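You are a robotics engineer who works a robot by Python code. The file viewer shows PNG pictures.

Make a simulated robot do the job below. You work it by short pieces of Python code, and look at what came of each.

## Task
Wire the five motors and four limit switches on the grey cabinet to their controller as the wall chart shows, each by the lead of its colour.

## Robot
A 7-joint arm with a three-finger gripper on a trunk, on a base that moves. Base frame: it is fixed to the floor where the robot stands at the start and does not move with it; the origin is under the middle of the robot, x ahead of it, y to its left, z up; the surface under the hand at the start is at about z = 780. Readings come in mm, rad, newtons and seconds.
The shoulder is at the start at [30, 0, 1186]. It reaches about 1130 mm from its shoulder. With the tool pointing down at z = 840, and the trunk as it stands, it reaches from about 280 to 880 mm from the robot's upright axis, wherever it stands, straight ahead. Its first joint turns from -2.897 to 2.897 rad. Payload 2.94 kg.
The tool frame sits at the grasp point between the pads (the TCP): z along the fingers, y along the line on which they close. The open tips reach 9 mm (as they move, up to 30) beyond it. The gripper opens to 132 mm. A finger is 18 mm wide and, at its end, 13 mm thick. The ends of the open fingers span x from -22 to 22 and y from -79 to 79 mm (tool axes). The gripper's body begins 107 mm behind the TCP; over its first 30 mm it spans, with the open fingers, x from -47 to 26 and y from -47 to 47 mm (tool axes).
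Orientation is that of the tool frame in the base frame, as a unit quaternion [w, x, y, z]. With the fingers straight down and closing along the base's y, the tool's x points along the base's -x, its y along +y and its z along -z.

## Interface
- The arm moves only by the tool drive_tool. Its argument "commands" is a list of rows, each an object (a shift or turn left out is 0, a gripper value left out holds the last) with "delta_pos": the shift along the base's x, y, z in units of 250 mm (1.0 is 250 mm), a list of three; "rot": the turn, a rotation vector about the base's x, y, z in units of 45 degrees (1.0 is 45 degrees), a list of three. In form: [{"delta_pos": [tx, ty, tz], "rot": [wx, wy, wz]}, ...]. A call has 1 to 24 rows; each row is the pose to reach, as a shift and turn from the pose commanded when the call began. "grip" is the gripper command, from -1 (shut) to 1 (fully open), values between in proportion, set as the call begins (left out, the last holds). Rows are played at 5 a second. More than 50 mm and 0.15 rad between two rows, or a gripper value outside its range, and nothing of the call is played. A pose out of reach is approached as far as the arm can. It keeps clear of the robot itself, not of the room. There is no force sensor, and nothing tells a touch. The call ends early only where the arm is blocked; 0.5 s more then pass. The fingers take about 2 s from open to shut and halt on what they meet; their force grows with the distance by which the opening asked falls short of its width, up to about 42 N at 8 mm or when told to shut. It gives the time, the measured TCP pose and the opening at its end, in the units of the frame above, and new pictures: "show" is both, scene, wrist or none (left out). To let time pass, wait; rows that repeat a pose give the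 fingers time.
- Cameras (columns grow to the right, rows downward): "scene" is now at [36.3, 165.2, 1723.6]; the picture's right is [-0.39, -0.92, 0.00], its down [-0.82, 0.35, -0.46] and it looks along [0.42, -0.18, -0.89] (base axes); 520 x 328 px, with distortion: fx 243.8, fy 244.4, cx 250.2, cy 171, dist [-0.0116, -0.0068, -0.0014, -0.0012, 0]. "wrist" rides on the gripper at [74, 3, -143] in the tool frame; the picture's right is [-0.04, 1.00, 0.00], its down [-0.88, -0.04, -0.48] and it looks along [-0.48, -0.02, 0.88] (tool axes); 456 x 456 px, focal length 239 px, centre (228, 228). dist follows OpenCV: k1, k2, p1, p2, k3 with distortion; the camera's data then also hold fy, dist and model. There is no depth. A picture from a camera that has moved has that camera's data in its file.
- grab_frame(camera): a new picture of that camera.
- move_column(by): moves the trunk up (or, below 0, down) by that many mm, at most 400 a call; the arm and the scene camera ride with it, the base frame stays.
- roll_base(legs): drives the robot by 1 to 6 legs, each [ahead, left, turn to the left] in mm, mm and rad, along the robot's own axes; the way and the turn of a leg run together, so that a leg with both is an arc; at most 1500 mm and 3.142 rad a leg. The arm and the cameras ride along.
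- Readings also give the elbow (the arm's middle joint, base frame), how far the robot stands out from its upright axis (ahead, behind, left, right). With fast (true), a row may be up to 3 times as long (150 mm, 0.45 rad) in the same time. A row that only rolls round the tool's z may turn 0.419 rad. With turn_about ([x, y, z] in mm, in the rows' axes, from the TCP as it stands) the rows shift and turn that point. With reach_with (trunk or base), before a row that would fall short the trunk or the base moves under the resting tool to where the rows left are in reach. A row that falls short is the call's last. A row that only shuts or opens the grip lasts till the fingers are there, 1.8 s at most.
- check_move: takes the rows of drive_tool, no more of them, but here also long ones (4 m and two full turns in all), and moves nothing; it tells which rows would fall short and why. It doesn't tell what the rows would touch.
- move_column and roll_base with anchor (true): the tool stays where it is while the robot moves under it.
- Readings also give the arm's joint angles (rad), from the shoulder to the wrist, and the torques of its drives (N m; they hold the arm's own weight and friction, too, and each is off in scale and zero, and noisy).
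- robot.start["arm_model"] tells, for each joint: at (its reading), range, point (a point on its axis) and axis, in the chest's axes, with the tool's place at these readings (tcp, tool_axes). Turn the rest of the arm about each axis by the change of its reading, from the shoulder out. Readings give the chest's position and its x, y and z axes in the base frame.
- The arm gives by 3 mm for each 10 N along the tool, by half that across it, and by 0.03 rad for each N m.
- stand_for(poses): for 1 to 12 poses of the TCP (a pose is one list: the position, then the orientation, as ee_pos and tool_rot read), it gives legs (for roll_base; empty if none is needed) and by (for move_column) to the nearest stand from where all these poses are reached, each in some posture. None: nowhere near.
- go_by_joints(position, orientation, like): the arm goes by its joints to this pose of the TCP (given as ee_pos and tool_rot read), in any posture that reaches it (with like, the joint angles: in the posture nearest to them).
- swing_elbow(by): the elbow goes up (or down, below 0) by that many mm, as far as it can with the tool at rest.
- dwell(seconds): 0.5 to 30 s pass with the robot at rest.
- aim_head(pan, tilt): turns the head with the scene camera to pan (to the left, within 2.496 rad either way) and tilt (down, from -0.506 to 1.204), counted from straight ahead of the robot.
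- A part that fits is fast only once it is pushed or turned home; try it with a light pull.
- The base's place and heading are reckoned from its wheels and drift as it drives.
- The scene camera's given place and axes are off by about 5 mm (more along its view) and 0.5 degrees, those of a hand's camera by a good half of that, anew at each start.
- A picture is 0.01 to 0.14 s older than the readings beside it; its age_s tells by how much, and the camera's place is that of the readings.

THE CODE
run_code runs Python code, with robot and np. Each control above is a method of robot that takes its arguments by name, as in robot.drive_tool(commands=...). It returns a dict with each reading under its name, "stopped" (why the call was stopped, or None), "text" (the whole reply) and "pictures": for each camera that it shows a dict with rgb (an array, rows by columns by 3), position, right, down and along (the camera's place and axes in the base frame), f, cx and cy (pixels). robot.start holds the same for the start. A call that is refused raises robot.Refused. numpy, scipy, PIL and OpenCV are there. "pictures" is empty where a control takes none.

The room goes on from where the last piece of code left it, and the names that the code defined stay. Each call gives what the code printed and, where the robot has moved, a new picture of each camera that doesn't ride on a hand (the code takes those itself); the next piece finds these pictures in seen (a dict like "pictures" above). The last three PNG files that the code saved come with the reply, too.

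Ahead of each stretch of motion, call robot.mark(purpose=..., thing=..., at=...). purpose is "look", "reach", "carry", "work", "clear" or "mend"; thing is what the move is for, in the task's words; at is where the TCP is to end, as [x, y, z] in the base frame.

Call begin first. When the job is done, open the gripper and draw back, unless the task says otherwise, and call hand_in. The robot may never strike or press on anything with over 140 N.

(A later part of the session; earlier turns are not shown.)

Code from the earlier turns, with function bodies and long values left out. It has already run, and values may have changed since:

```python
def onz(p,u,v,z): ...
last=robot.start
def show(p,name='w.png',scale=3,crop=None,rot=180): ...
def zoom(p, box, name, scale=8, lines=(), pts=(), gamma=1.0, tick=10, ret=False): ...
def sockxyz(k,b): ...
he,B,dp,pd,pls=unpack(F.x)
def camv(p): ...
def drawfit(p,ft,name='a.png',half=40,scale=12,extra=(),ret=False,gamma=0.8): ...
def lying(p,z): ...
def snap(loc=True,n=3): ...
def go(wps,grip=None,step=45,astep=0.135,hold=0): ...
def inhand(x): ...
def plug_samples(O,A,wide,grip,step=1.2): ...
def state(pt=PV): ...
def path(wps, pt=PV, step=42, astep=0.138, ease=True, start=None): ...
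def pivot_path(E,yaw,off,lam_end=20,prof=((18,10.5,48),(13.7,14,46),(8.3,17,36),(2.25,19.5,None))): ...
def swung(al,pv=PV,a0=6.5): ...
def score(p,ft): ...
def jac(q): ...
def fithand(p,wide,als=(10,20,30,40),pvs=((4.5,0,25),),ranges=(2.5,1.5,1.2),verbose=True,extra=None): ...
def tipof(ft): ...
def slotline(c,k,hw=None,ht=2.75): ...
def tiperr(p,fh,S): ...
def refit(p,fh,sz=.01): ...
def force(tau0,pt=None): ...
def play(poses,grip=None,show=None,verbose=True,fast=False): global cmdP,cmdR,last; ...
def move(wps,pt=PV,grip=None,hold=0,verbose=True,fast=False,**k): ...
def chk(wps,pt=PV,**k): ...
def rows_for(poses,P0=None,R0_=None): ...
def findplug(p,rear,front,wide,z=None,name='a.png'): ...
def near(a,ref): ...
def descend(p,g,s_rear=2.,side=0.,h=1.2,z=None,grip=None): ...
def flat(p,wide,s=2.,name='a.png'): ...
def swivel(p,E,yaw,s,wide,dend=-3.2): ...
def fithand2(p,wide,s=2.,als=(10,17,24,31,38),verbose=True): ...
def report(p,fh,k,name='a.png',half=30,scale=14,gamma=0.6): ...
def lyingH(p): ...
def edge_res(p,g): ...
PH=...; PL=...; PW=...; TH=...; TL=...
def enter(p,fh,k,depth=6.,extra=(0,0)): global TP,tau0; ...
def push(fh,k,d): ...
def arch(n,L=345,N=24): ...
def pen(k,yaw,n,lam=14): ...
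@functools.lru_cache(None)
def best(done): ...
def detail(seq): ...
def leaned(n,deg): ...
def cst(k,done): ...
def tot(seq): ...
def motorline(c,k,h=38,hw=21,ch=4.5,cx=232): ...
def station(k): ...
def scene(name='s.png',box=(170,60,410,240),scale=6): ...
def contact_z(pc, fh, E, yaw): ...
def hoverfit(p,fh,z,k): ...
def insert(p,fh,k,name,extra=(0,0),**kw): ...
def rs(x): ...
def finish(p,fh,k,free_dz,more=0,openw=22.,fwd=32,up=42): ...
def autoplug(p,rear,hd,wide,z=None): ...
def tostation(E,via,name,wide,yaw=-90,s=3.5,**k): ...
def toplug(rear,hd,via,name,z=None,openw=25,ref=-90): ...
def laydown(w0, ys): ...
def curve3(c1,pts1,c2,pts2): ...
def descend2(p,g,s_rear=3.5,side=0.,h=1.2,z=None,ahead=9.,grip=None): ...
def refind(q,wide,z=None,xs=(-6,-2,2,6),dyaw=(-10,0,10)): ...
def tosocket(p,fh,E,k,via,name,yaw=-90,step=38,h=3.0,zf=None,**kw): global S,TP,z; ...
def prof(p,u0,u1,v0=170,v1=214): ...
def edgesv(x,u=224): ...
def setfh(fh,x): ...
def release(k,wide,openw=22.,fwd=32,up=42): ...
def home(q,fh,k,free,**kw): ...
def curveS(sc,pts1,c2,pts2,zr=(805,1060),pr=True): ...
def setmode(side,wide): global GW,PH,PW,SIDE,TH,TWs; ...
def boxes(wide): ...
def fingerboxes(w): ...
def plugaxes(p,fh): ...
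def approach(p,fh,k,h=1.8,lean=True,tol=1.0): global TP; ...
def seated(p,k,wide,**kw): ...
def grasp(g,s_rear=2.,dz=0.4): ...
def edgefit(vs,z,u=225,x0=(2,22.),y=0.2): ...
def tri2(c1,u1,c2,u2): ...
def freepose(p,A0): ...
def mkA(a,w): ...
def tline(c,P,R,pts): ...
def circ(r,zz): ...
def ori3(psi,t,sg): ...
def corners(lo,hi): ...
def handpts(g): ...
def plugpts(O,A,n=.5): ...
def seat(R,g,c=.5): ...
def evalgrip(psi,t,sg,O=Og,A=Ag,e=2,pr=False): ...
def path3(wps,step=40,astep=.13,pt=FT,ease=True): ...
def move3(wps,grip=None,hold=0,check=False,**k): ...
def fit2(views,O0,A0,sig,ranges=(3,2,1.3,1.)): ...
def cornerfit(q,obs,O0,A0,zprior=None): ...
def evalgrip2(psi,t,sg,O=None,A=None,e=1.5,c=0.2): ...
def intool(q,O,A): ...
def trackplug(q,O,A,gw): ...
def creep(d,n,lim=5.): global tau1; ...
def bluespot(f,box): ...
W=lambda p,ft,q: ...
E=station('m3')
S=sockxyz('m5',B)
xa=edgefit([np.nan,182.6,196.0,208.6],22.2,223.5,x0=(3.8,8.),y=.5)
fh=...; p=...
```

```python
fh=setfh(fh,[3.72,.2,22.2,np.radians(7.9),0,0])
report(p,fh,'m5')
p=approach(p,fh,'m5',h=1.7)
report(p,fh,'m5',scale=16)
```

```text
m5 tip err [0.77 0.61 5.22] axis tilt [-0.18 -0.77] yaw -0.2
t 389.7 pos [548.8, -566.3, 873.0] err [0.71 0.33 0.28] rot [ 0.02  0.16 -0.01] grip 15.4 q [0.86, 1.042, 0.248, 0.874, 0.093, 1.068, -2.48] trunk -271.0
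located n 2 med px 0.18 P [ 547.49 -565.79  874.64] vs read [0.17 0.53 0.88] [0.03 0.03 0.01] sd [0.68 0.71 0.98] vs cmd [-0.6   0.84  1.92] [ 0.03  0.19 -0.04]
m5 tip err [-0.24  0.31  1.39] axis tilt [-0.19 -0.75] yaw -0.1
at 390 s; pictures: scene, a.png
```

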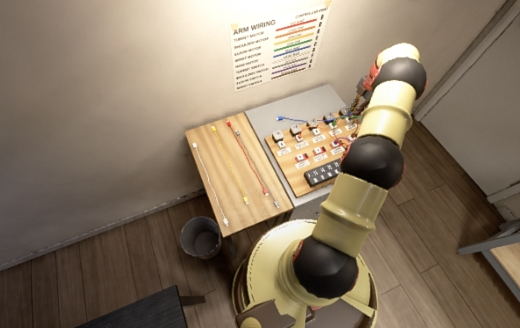

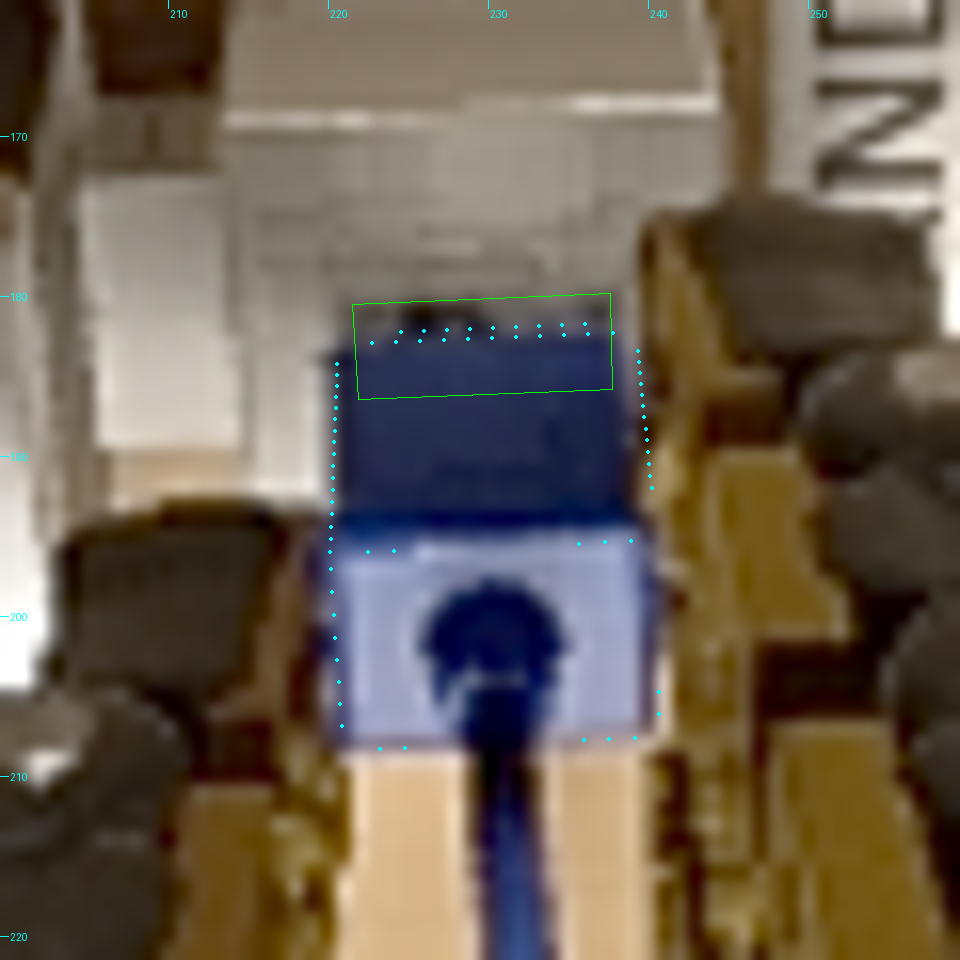

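```python
zoom(p,(205,160,255,195),'a.png',20,gamma=1.0,lines=[slotline(camv(p),'m5')])
```

```text
at 390 s; pictures: a.png
```

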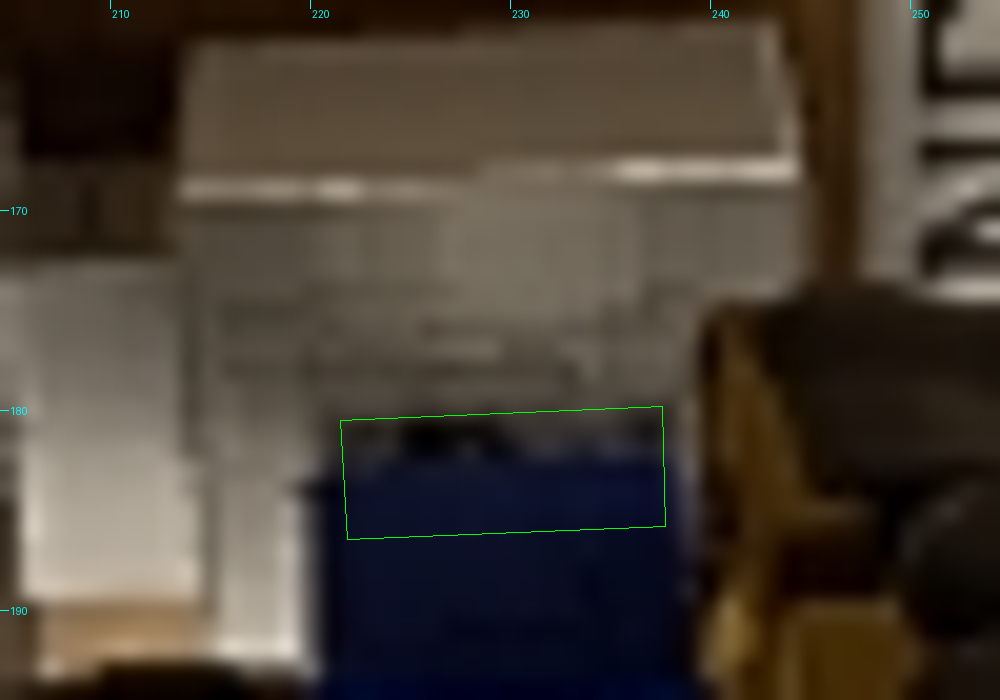

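```python
p,ok=insert(p,fh,'m5','blue plug into the hand motor',fwd=30,up=42)
print(ok)
```

```text
located n 1 med px 0.06 P [ 546.71 -565.75  869.82] vs read [0.69 0.9  0.11] [ 0.01 -0.01 -0.03] sd [0.79 0.8  1.2 ] vs cmd [-1.62  1.19  4.99] [ 0.08  0.12 -0.19]
m5 tip err [-0.96  0.4  -3.43] axis tilt [-0.12 -0.7 ] yaw -0.2
F [-1.51  1.64  6.59]
located n 1 med px 0.05 P [ 547.48 -567.12  863.82] vs read [ 0.97  0.85 -0.09] [ 0.01 -0.02 -0.03] sd [0.8  0.81 1.18] vs cmd [-0.85 -0.18  9.66] [ 0.01  0.02 -0.14]
m5 tip err [-0.1  -1.03 -9.42] axis tilt [-0.02 -0.77] yaw -0.2
F [-2.69  3.04 14.13]
located n 1 med px 0.04 P [ 547.23 -566.51  863.83] vs read [ 0.76  0.62 -0.1 ] [ 0.01 -0.01 -0.02] sd [0.79 0.8  1.18] vs cmd [-1.1   0.42  0.42] [-0.23  0.01 -0.2 ]
m5 tip err [-0.34 -0.65 -9.41] axis tilt [-0.01 -1.01] yaw -0.2
F [ 0.26 -2.95 -3.69]
t 396.6 pos [544.7, -605.1, 904.9] err [-1.3  -0.16 -0.01] rot [ 0.34 -0.16 -0.19] grip 19.1 q [0.895, 1.114, 0.171, 0.761, 0.089, 1.19, -2.503] trunk -271.0
located n 2 med px 0.16 P [ 545.24 -603.98  906.4 ] vs read [0.86 0.76 1.1 ] [ 0.03  0.07 -0.08] sd [0.69 0.76 0.87] vs cmd [-0.76  0.96  1.49] [ 0.33 -0.03 -0.25]
m5 seat offset [-0.01  0.01 -0.56] tilt [ 0.74 -0.55] sd [0.21 0.2  0.53] rms 0.20
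True
at 397 s; pictures: scene, a.png, b.png, w.png
```

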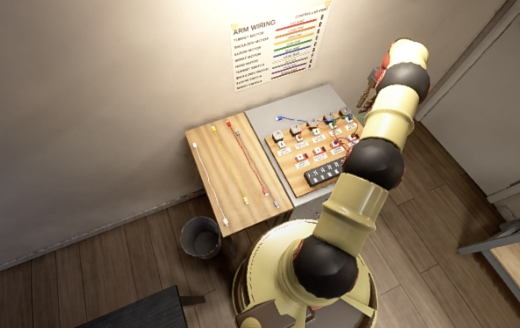

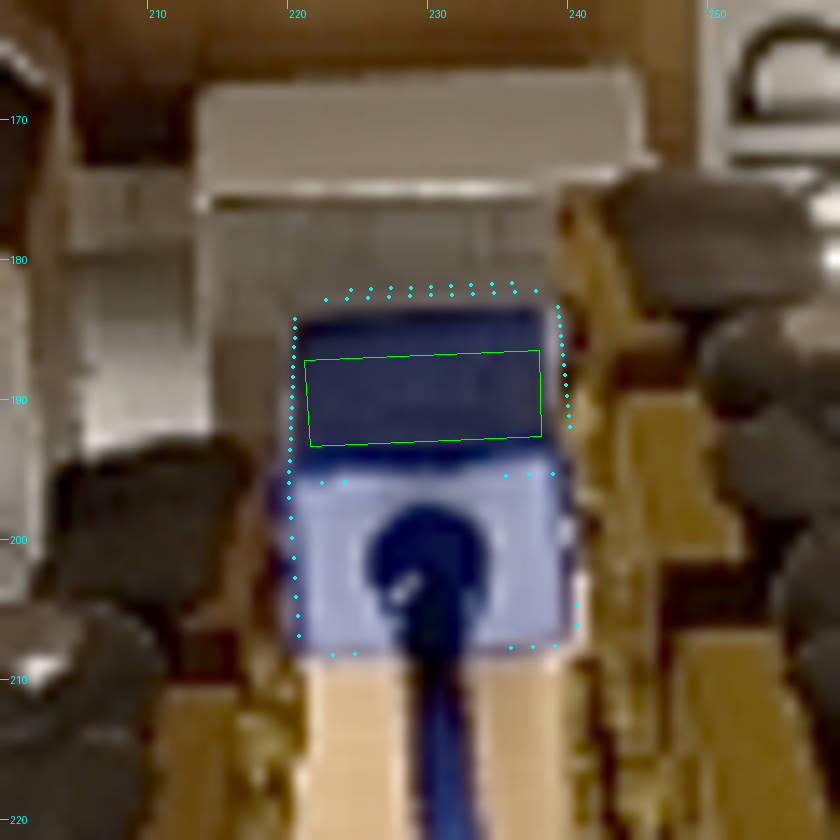

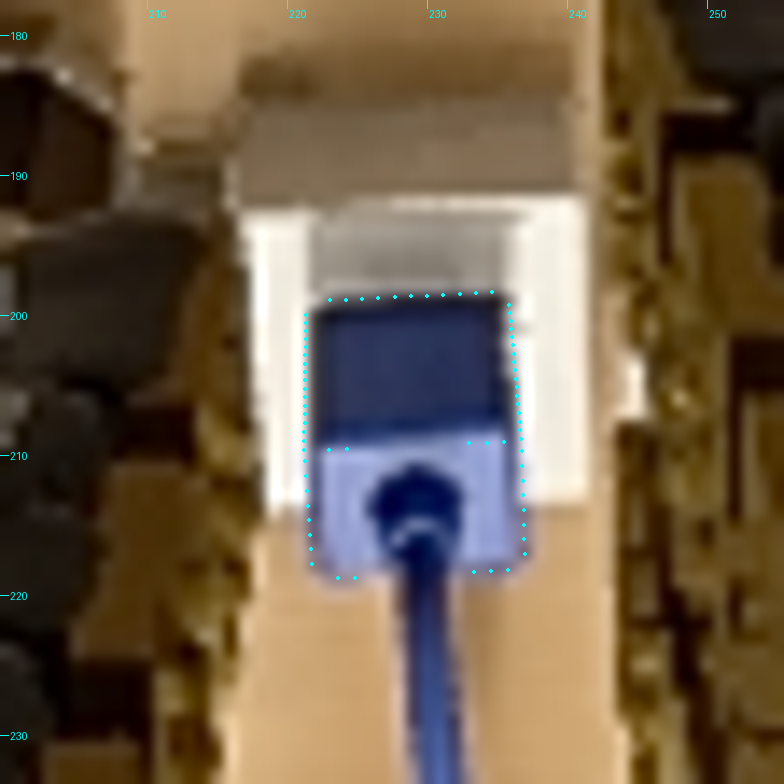

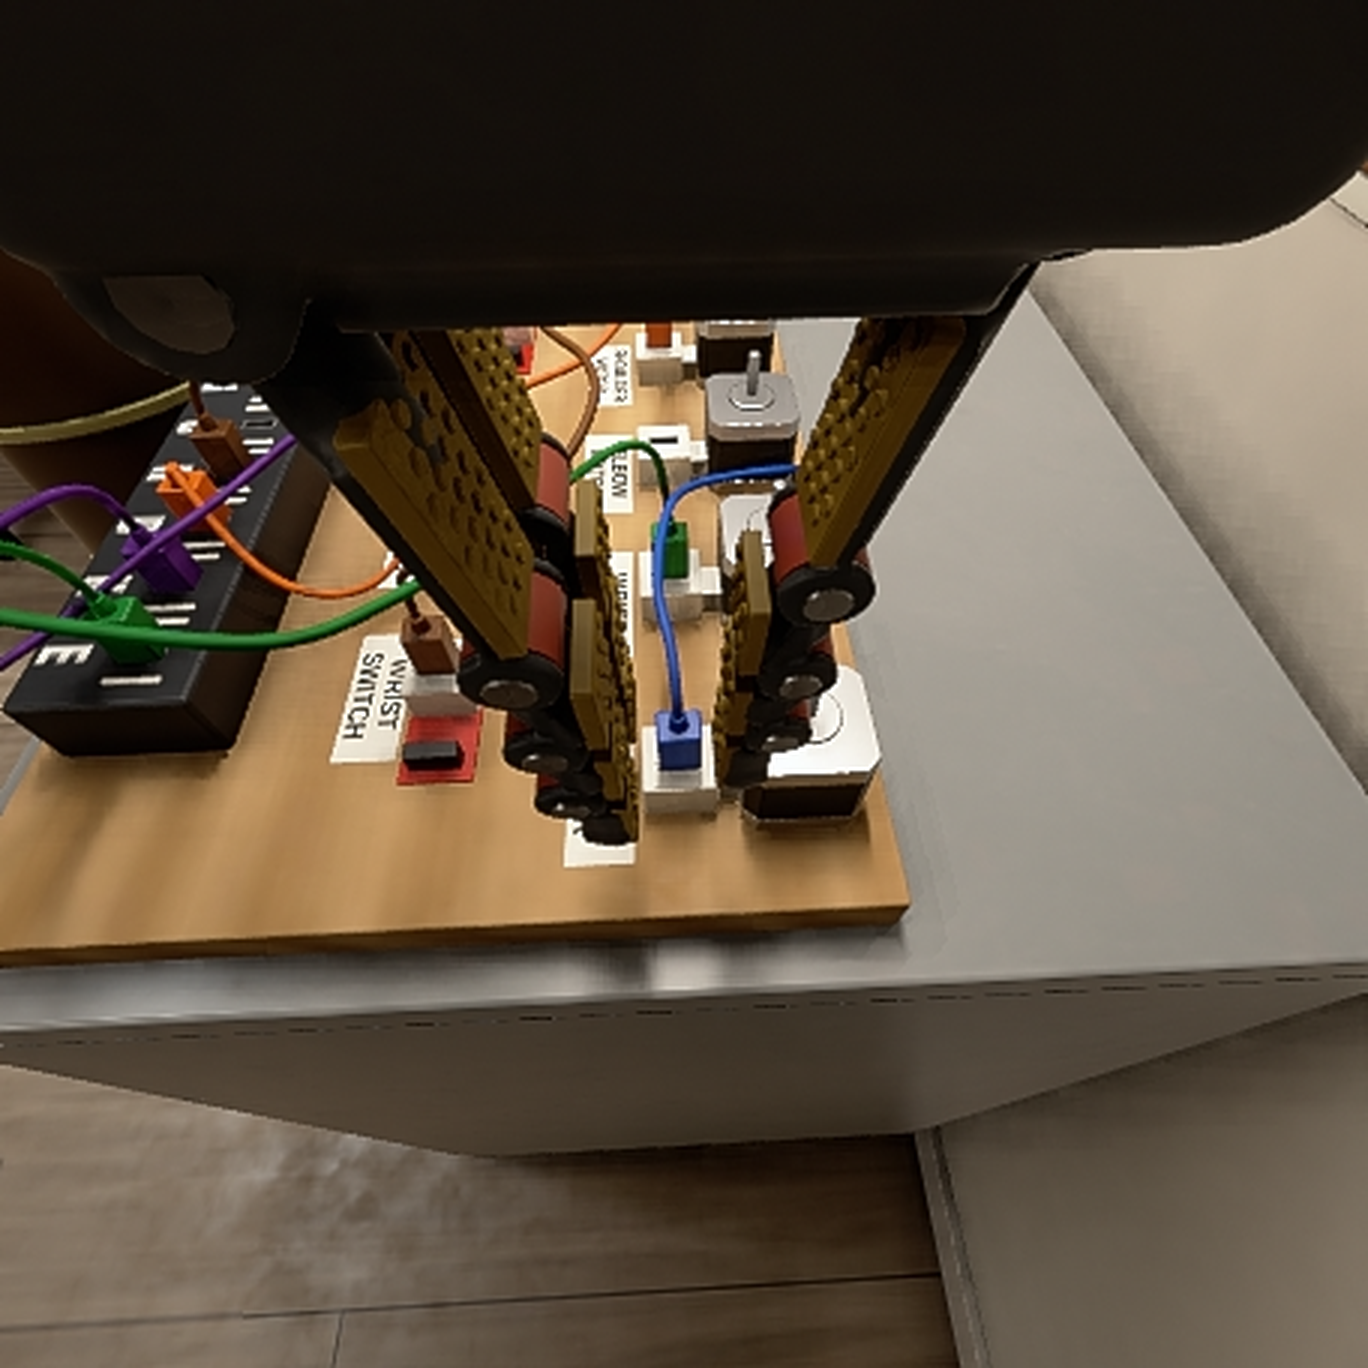

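```python
sc=scene('s.png',(255,90,385,190),9)
zoom(sc,(270,105,300,130),'a.png',28)
```

```text
at 397 s; pictures: s.png, a.png
```

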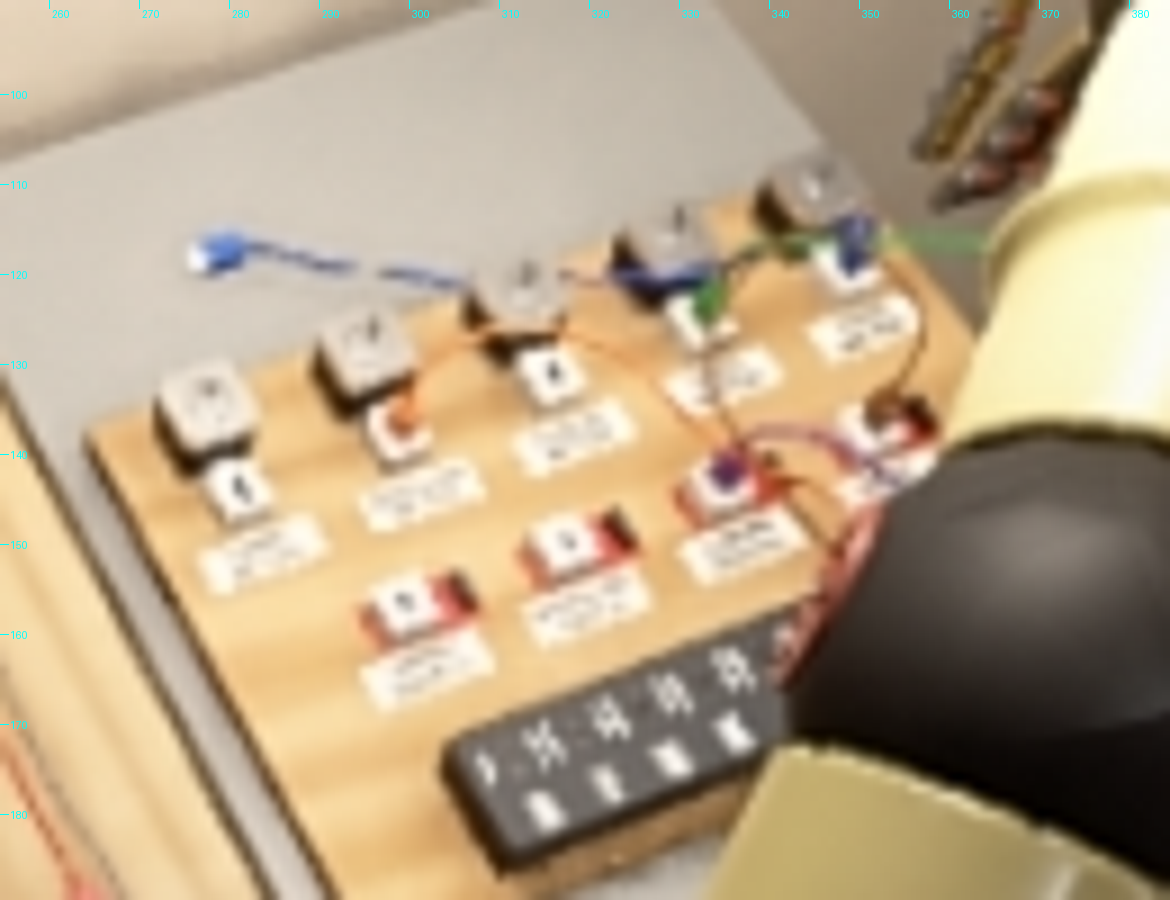

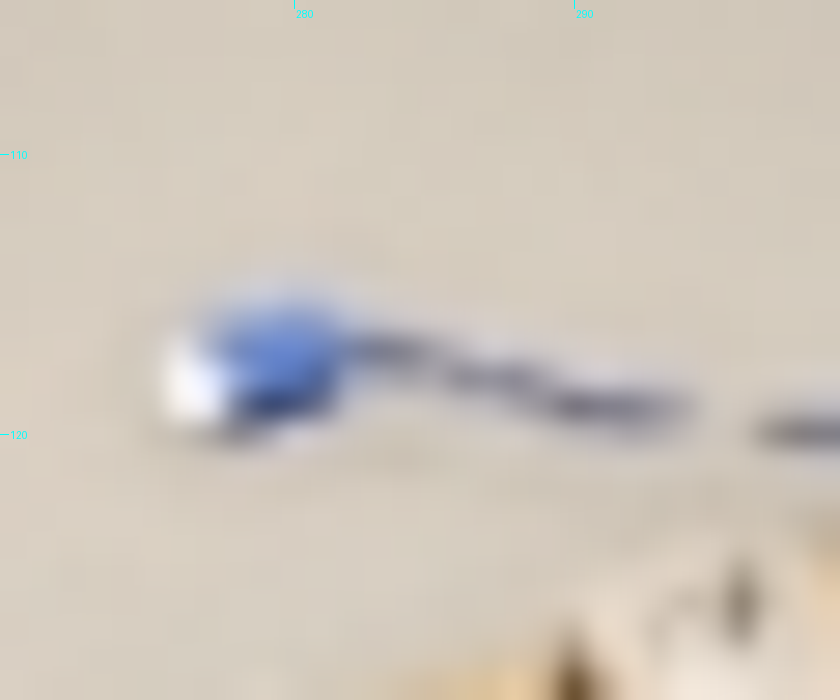

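```python
a_=onz(sc,281.5,116.7,790);b_=onz(sc,276.3,118.3,787);print(a_,b_)
hd=np.degrees(np.arctan2(*(b_-a_)[1::-1]));print(hd)
setmode(False,True)
rear=(a_[0],a_[1]);hd=90
p=toplug(rear,hd,[(590,-592,915,66,4),(660,-490,930,0,0),(700,-350,880,-66,0)],'free blue plug',ref=-90)
g=autoplug(p,rear,hd,True)
```

```text
[ 706.57 -293.66  790.  ] [ 709.78 -266.83  787.  ]
83.19201809881685
24 rows: every row is in reach
t 401.9 pos [707.6, -296.8, 846.2] err [-0.47  0.36  3.  ] rot [-0.32 -0.    0.32] grip 25.2 q [0.414, 0.904, 0.368, 1.051, -0.005, 0.81, 1.157] trunk -271.0
located n 1 med px 0.10 P [ 706.48 -296.6   846.86] vs read [-0.69  0.65  0.03] [ 0.    0.01 -0.04] sd [0.98 1.02 1.01] vs cmd [-1.59  0.56  3.66] [-0.26 -0.01  0.27]
plug rear [ 707.25 -290.17] heading 85.8 dz -0.2 rms 0.21 95
at 402 s; pictures: scene, w.png, a.png
```

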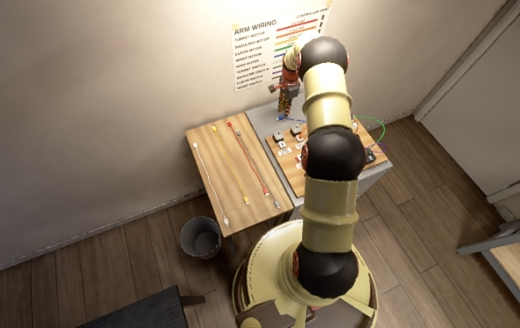

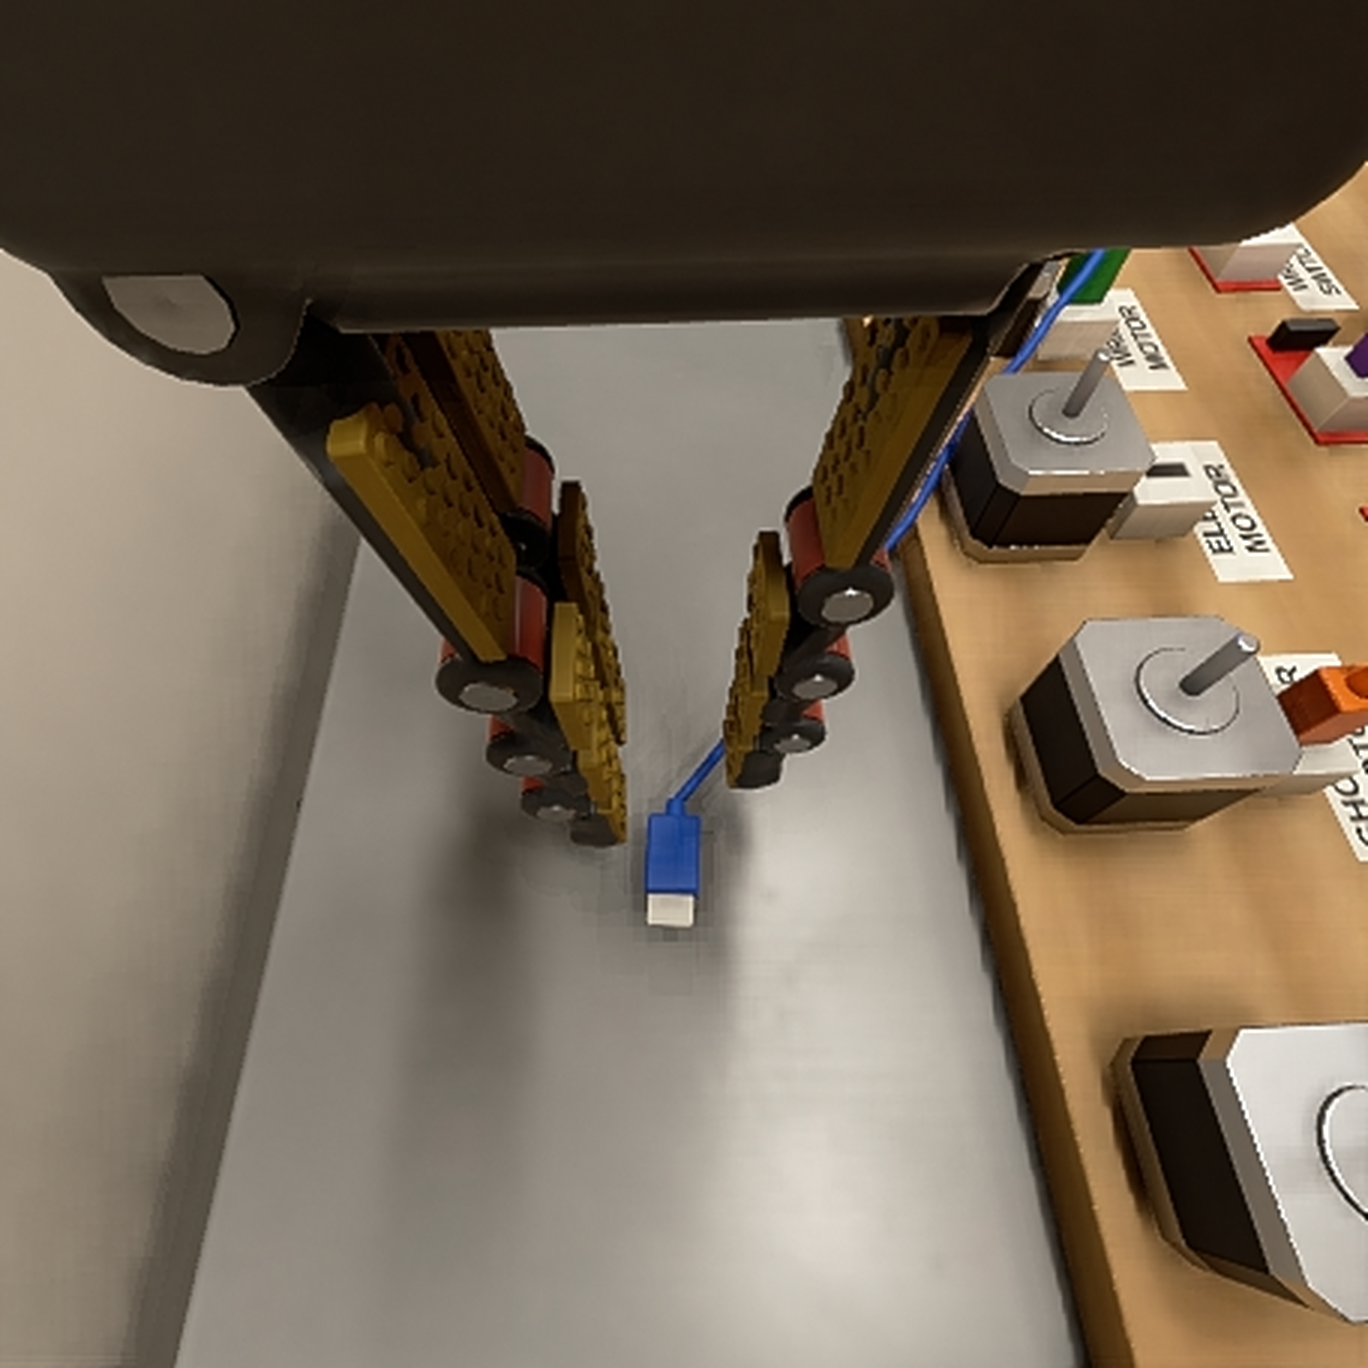

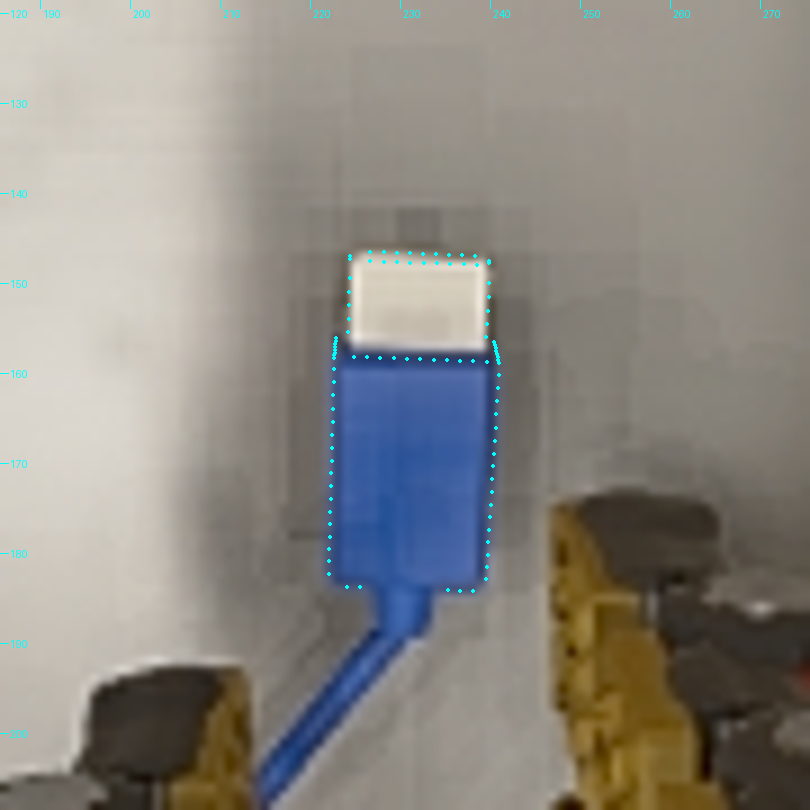

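```python
p,g=descend(p,g,3.5,0,1.6)
```

```text
t 403.0 pos [707.9, -293.1, 811.4] err [-0.68  0.99  2.26] rot [-0.16  0.17 -0.22] grip 25.2 q [0.408, 0.962, 0.374, 1.019, -0.003, 0.784, 1.241] trunk -271.0
located n 1 med px 0.03 P [ 707.31 -293.59  811.73] vs read [-0.2  -0.03  0.3 ] [-0.01  0.01 -0.  ] sd [1.12 0.97 0.94] vs cmd [-1.27  0.51  2.58] [-0.13  0.19 -0.17]
in tool [ 2.79 -0.65 25.76] yaw err -0.2 rms 0.25 tip height 0.5 [-1.47, -41.07, -25.32, -9.3, 0.06, -0.01, -0.09]
at 403 s; pictures: scene, b.png
```

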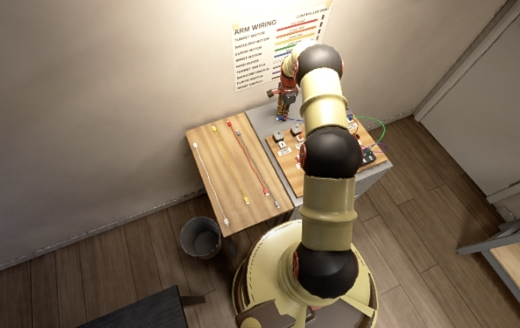

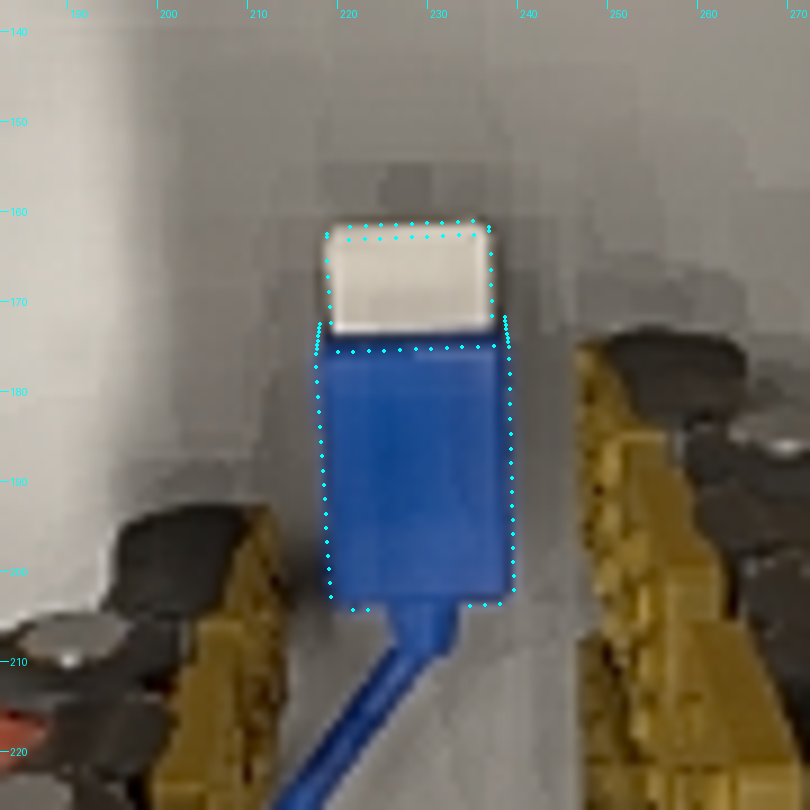

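```python
grasp(g,3.5)
if 13.5<last['grip_width']<16.5:
    E=station('m2');w0=state();Ey=E[1]
    p,fh=tostation(E,[w0+[-5,-10,38,0,0],(660,Ey-10,895,-100,14),(615,Ey-26,912,-94,36)],'free blue plug',True)
```

```text
t 404.5 pos [706.7, -294.4, 811.8] err [-1.19  0.35  2.26] rot [-0.15  0.33 -0.22] grip 14.8 q [0.41, 0.963, 0.372, 1.018, -0.002, 0.787, 1.237] trunk -271.0
10 rows: every row is in reach
t 407.6 pos [588.3, -331.3, 872.8] err [-2.02  0.02  0.86] rot [0.12 0.18 0.01] grip 15.1 q [0.236, 0.552, 0.801, 1.319, -1.37, 0.827, 2.505] trunk -271.0
located n 3 med px 0.09 P [ 588.27 -330.79  873.63] vs read [0.5  0.33 0.52] [-0.04 -0.12 -0.04] sd [0.24 0.29 0.33] vs cmd [-2.05  0.53  1.69] [0.09 0.04 0.01]
in hand [ 3.8   0.61 24.74] 89.3 rms 0.37
pivot at [ -0.57 -26.44  10.66]
at 408 s; pictures: scene, w.png, a.png
```

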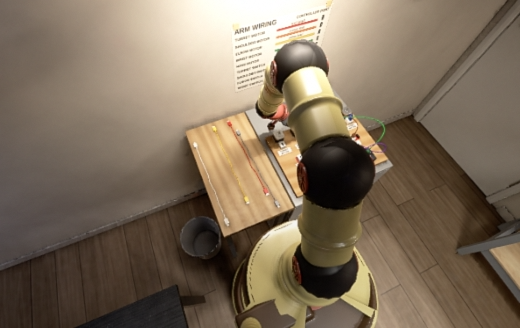

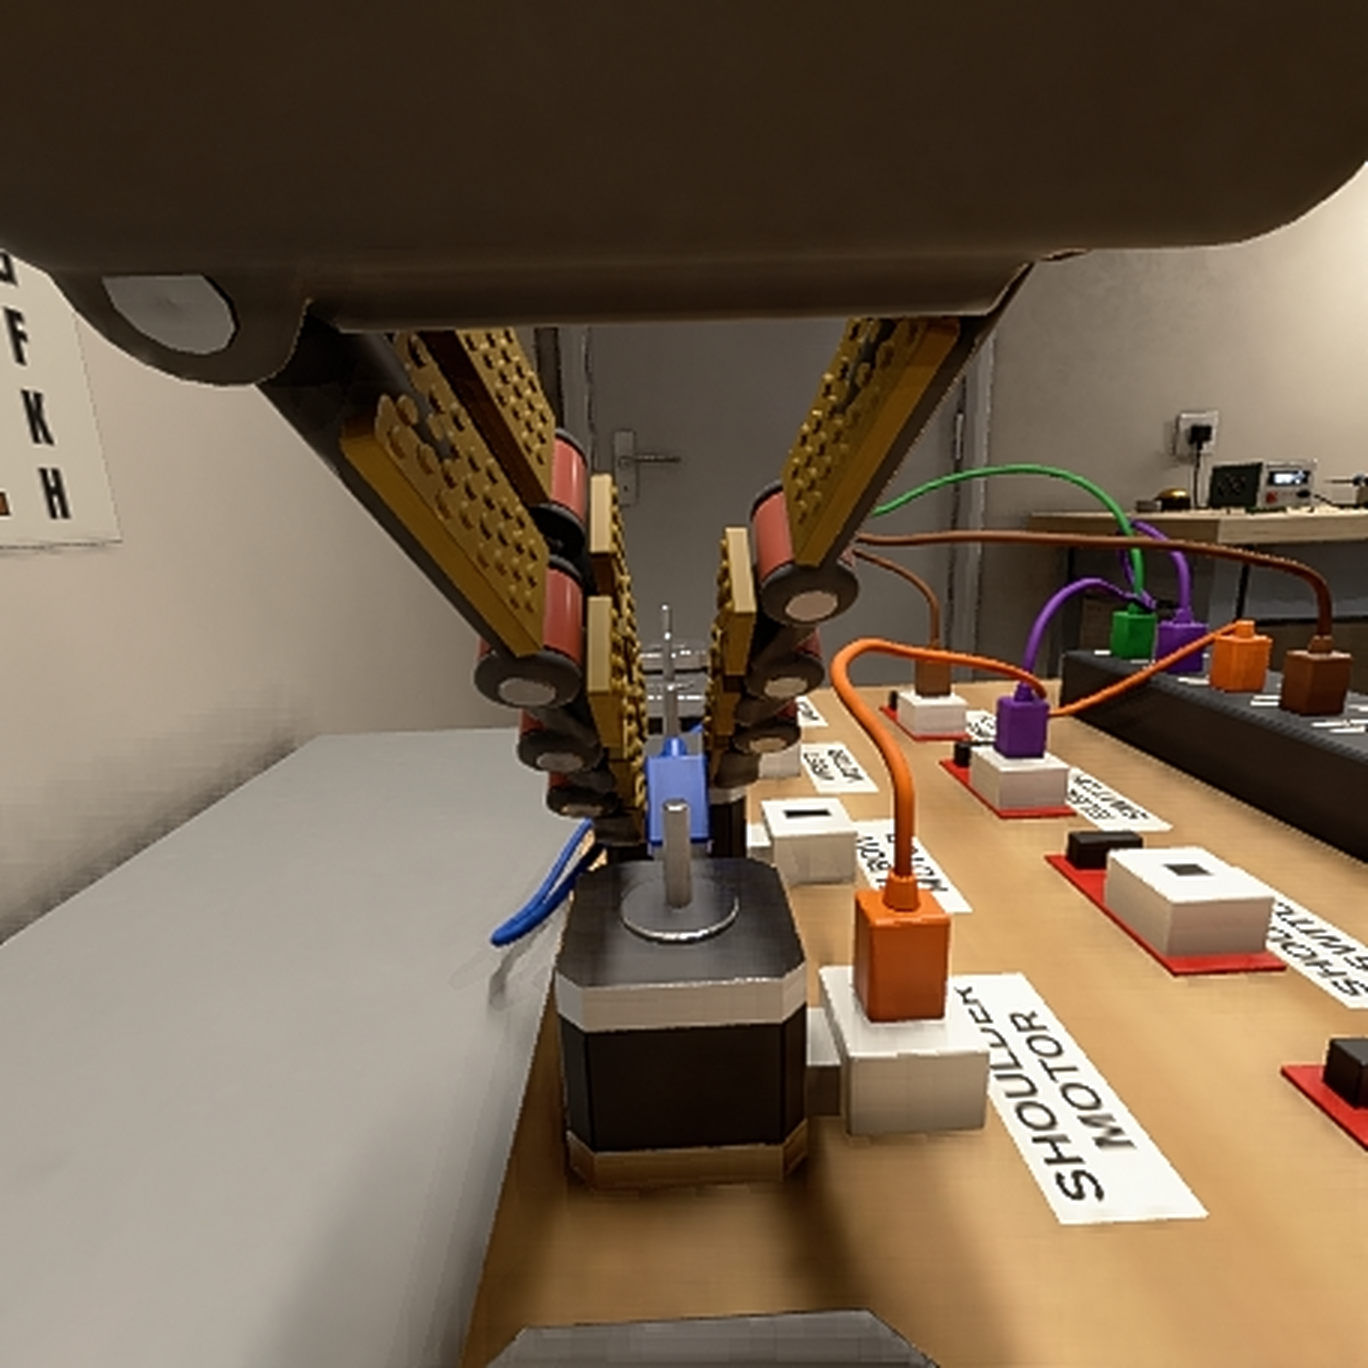

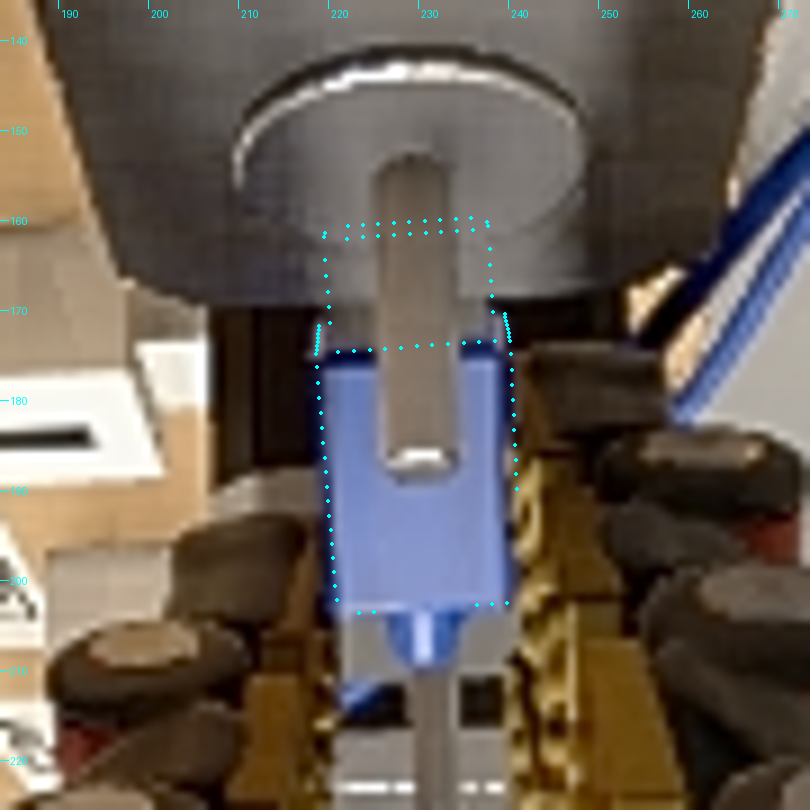

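```python
robot.mark(purpose='work',thing='free blue plug',at=list(E+[0,0,50]))
p,fh=swivel(p,E,-90,3.5,True,-2.8)
show(p)
```

```text
t 410.3 pos [586.7, -316.1, 887.9] err [-2.12 -2.39  2.22] rot [-0.44  0.08 -0.01] grip 15.1 q [0.379, 0.541, 0.553, 1.468, -0.679, 0.543, 1.775] trunk -271.0
located n 5 med px 0.14 P [ 587.6  -315.03  887.04] vs read [0.5  1.   0.04] [-0.17  0.07 -0.07] sd [0.28 0.26 0.47] vs cmd [-1.22 -1.33  1.36] [-0.54  0.12 -0.1 ]
in hand [ 2.19  0.35 22.23] alpha 21.1 rms 0.27 [0.4  0.2  0.63 0.12]
tongue top root/tip (back,up) [(np.float64(0.1), np.float64(2.1)), (np.float64(0.0), np.float64(-5.6))]
at 410 s; pictures: scene, a.png, w.png
```

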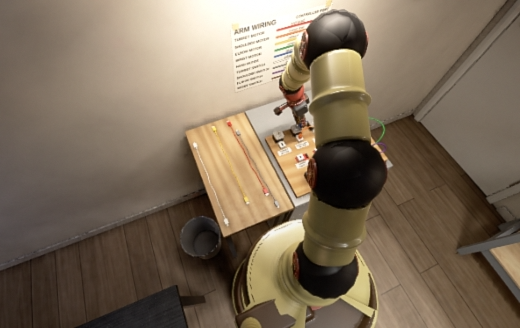

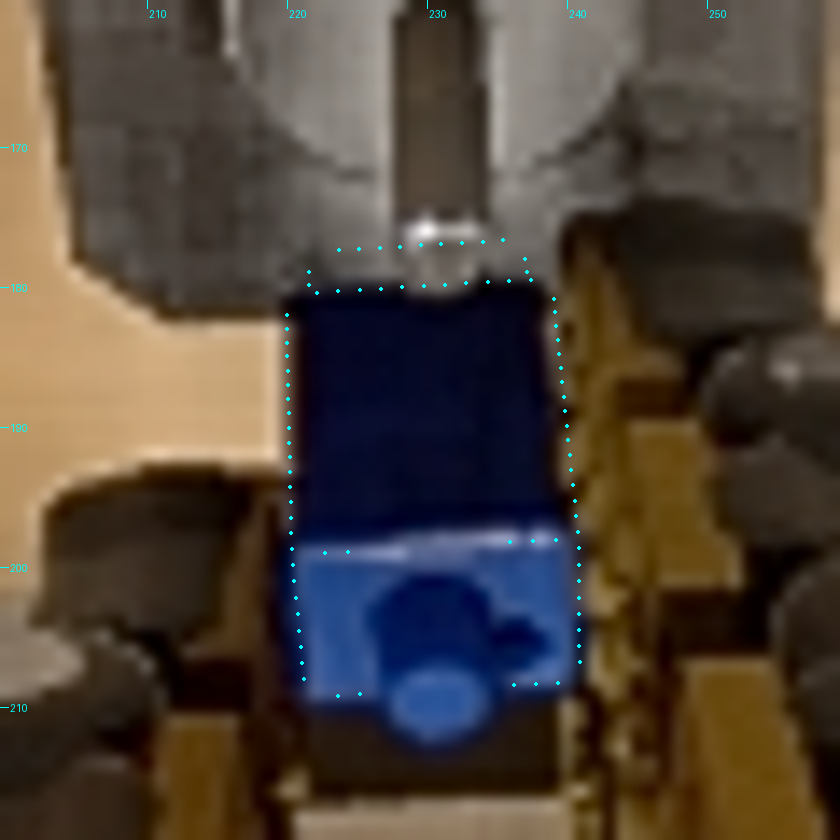

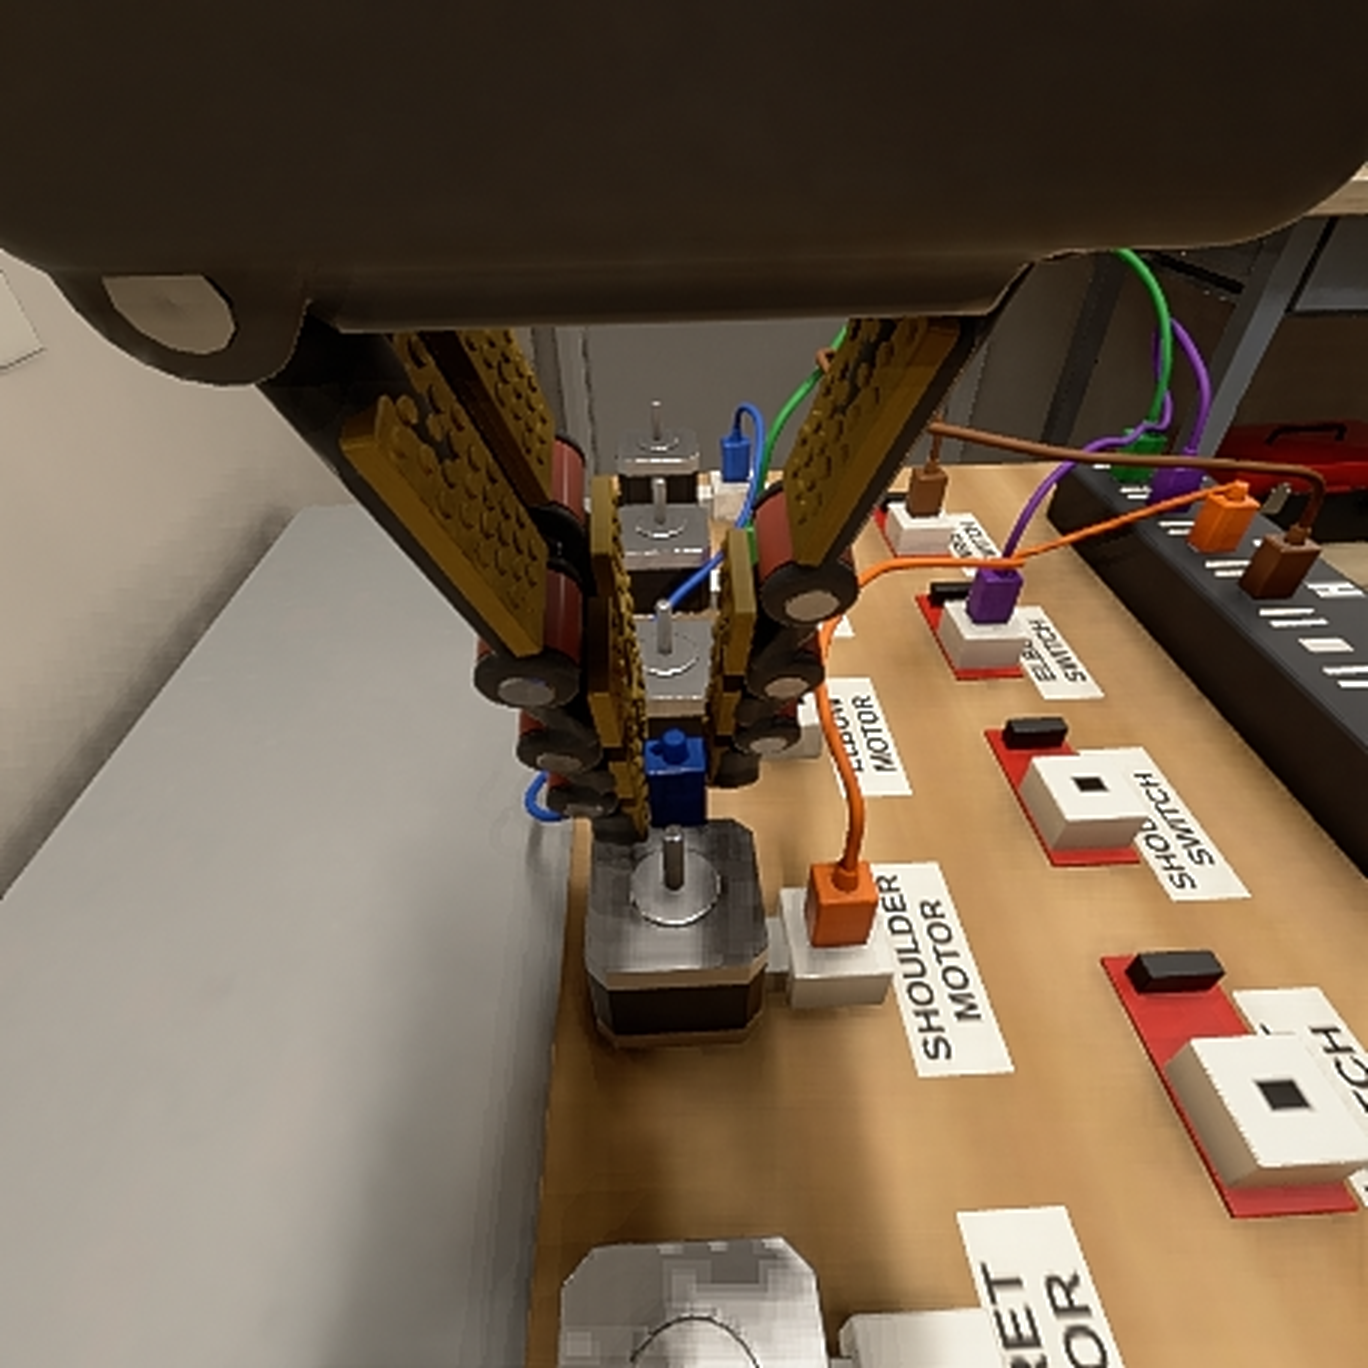

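```python
p,fh=tosocket(p,fh,E,'C',[(588,-350,930),(560,-400,1072),(455,-418,1062),(372,-393,965)],'free blue plug',yaw=-90,zf=22.3,step=38)
sc=scene('s.png',(280,90,400,200),9)
```

```text
16 rows: every row is in reach
t 414.4 pos [356.4, -382.8, 892.5] err [-1.78 -0.01  1.09] rot [-0.05  0.08 -0.11] grip 15.1 q [0.73, 0.103, 0.92, 1.719, -1.031, 0.302, 1.822] trunk -271.0
located n 15 med px 0.14 P [ 357.61 -382.83  892.76] vs read [ 1.02 -0.43  0.42] [ 0.02 -0.01  0.02] sd [0.11 0.12 0.21] vs cmd [-0.58 -0.04  1.35] [ 0.04  0.03 -0.09]
[(19.6, 2.4, 2.01), (19.9, 2.3, 2.02), (20.0, 2.3, 2.02), (20.2, 2.1, 2.08), (21.4, 1.9, 2.06)] -> [ 2.15  0.37 22.3 ] 20.2
C tip err [ 0.22 -0.49  4.3 ] axis tilt [-1.48  0.21] yaw -0.0
at 414 s; pictures: scene, w.png, a.png, s.png
```

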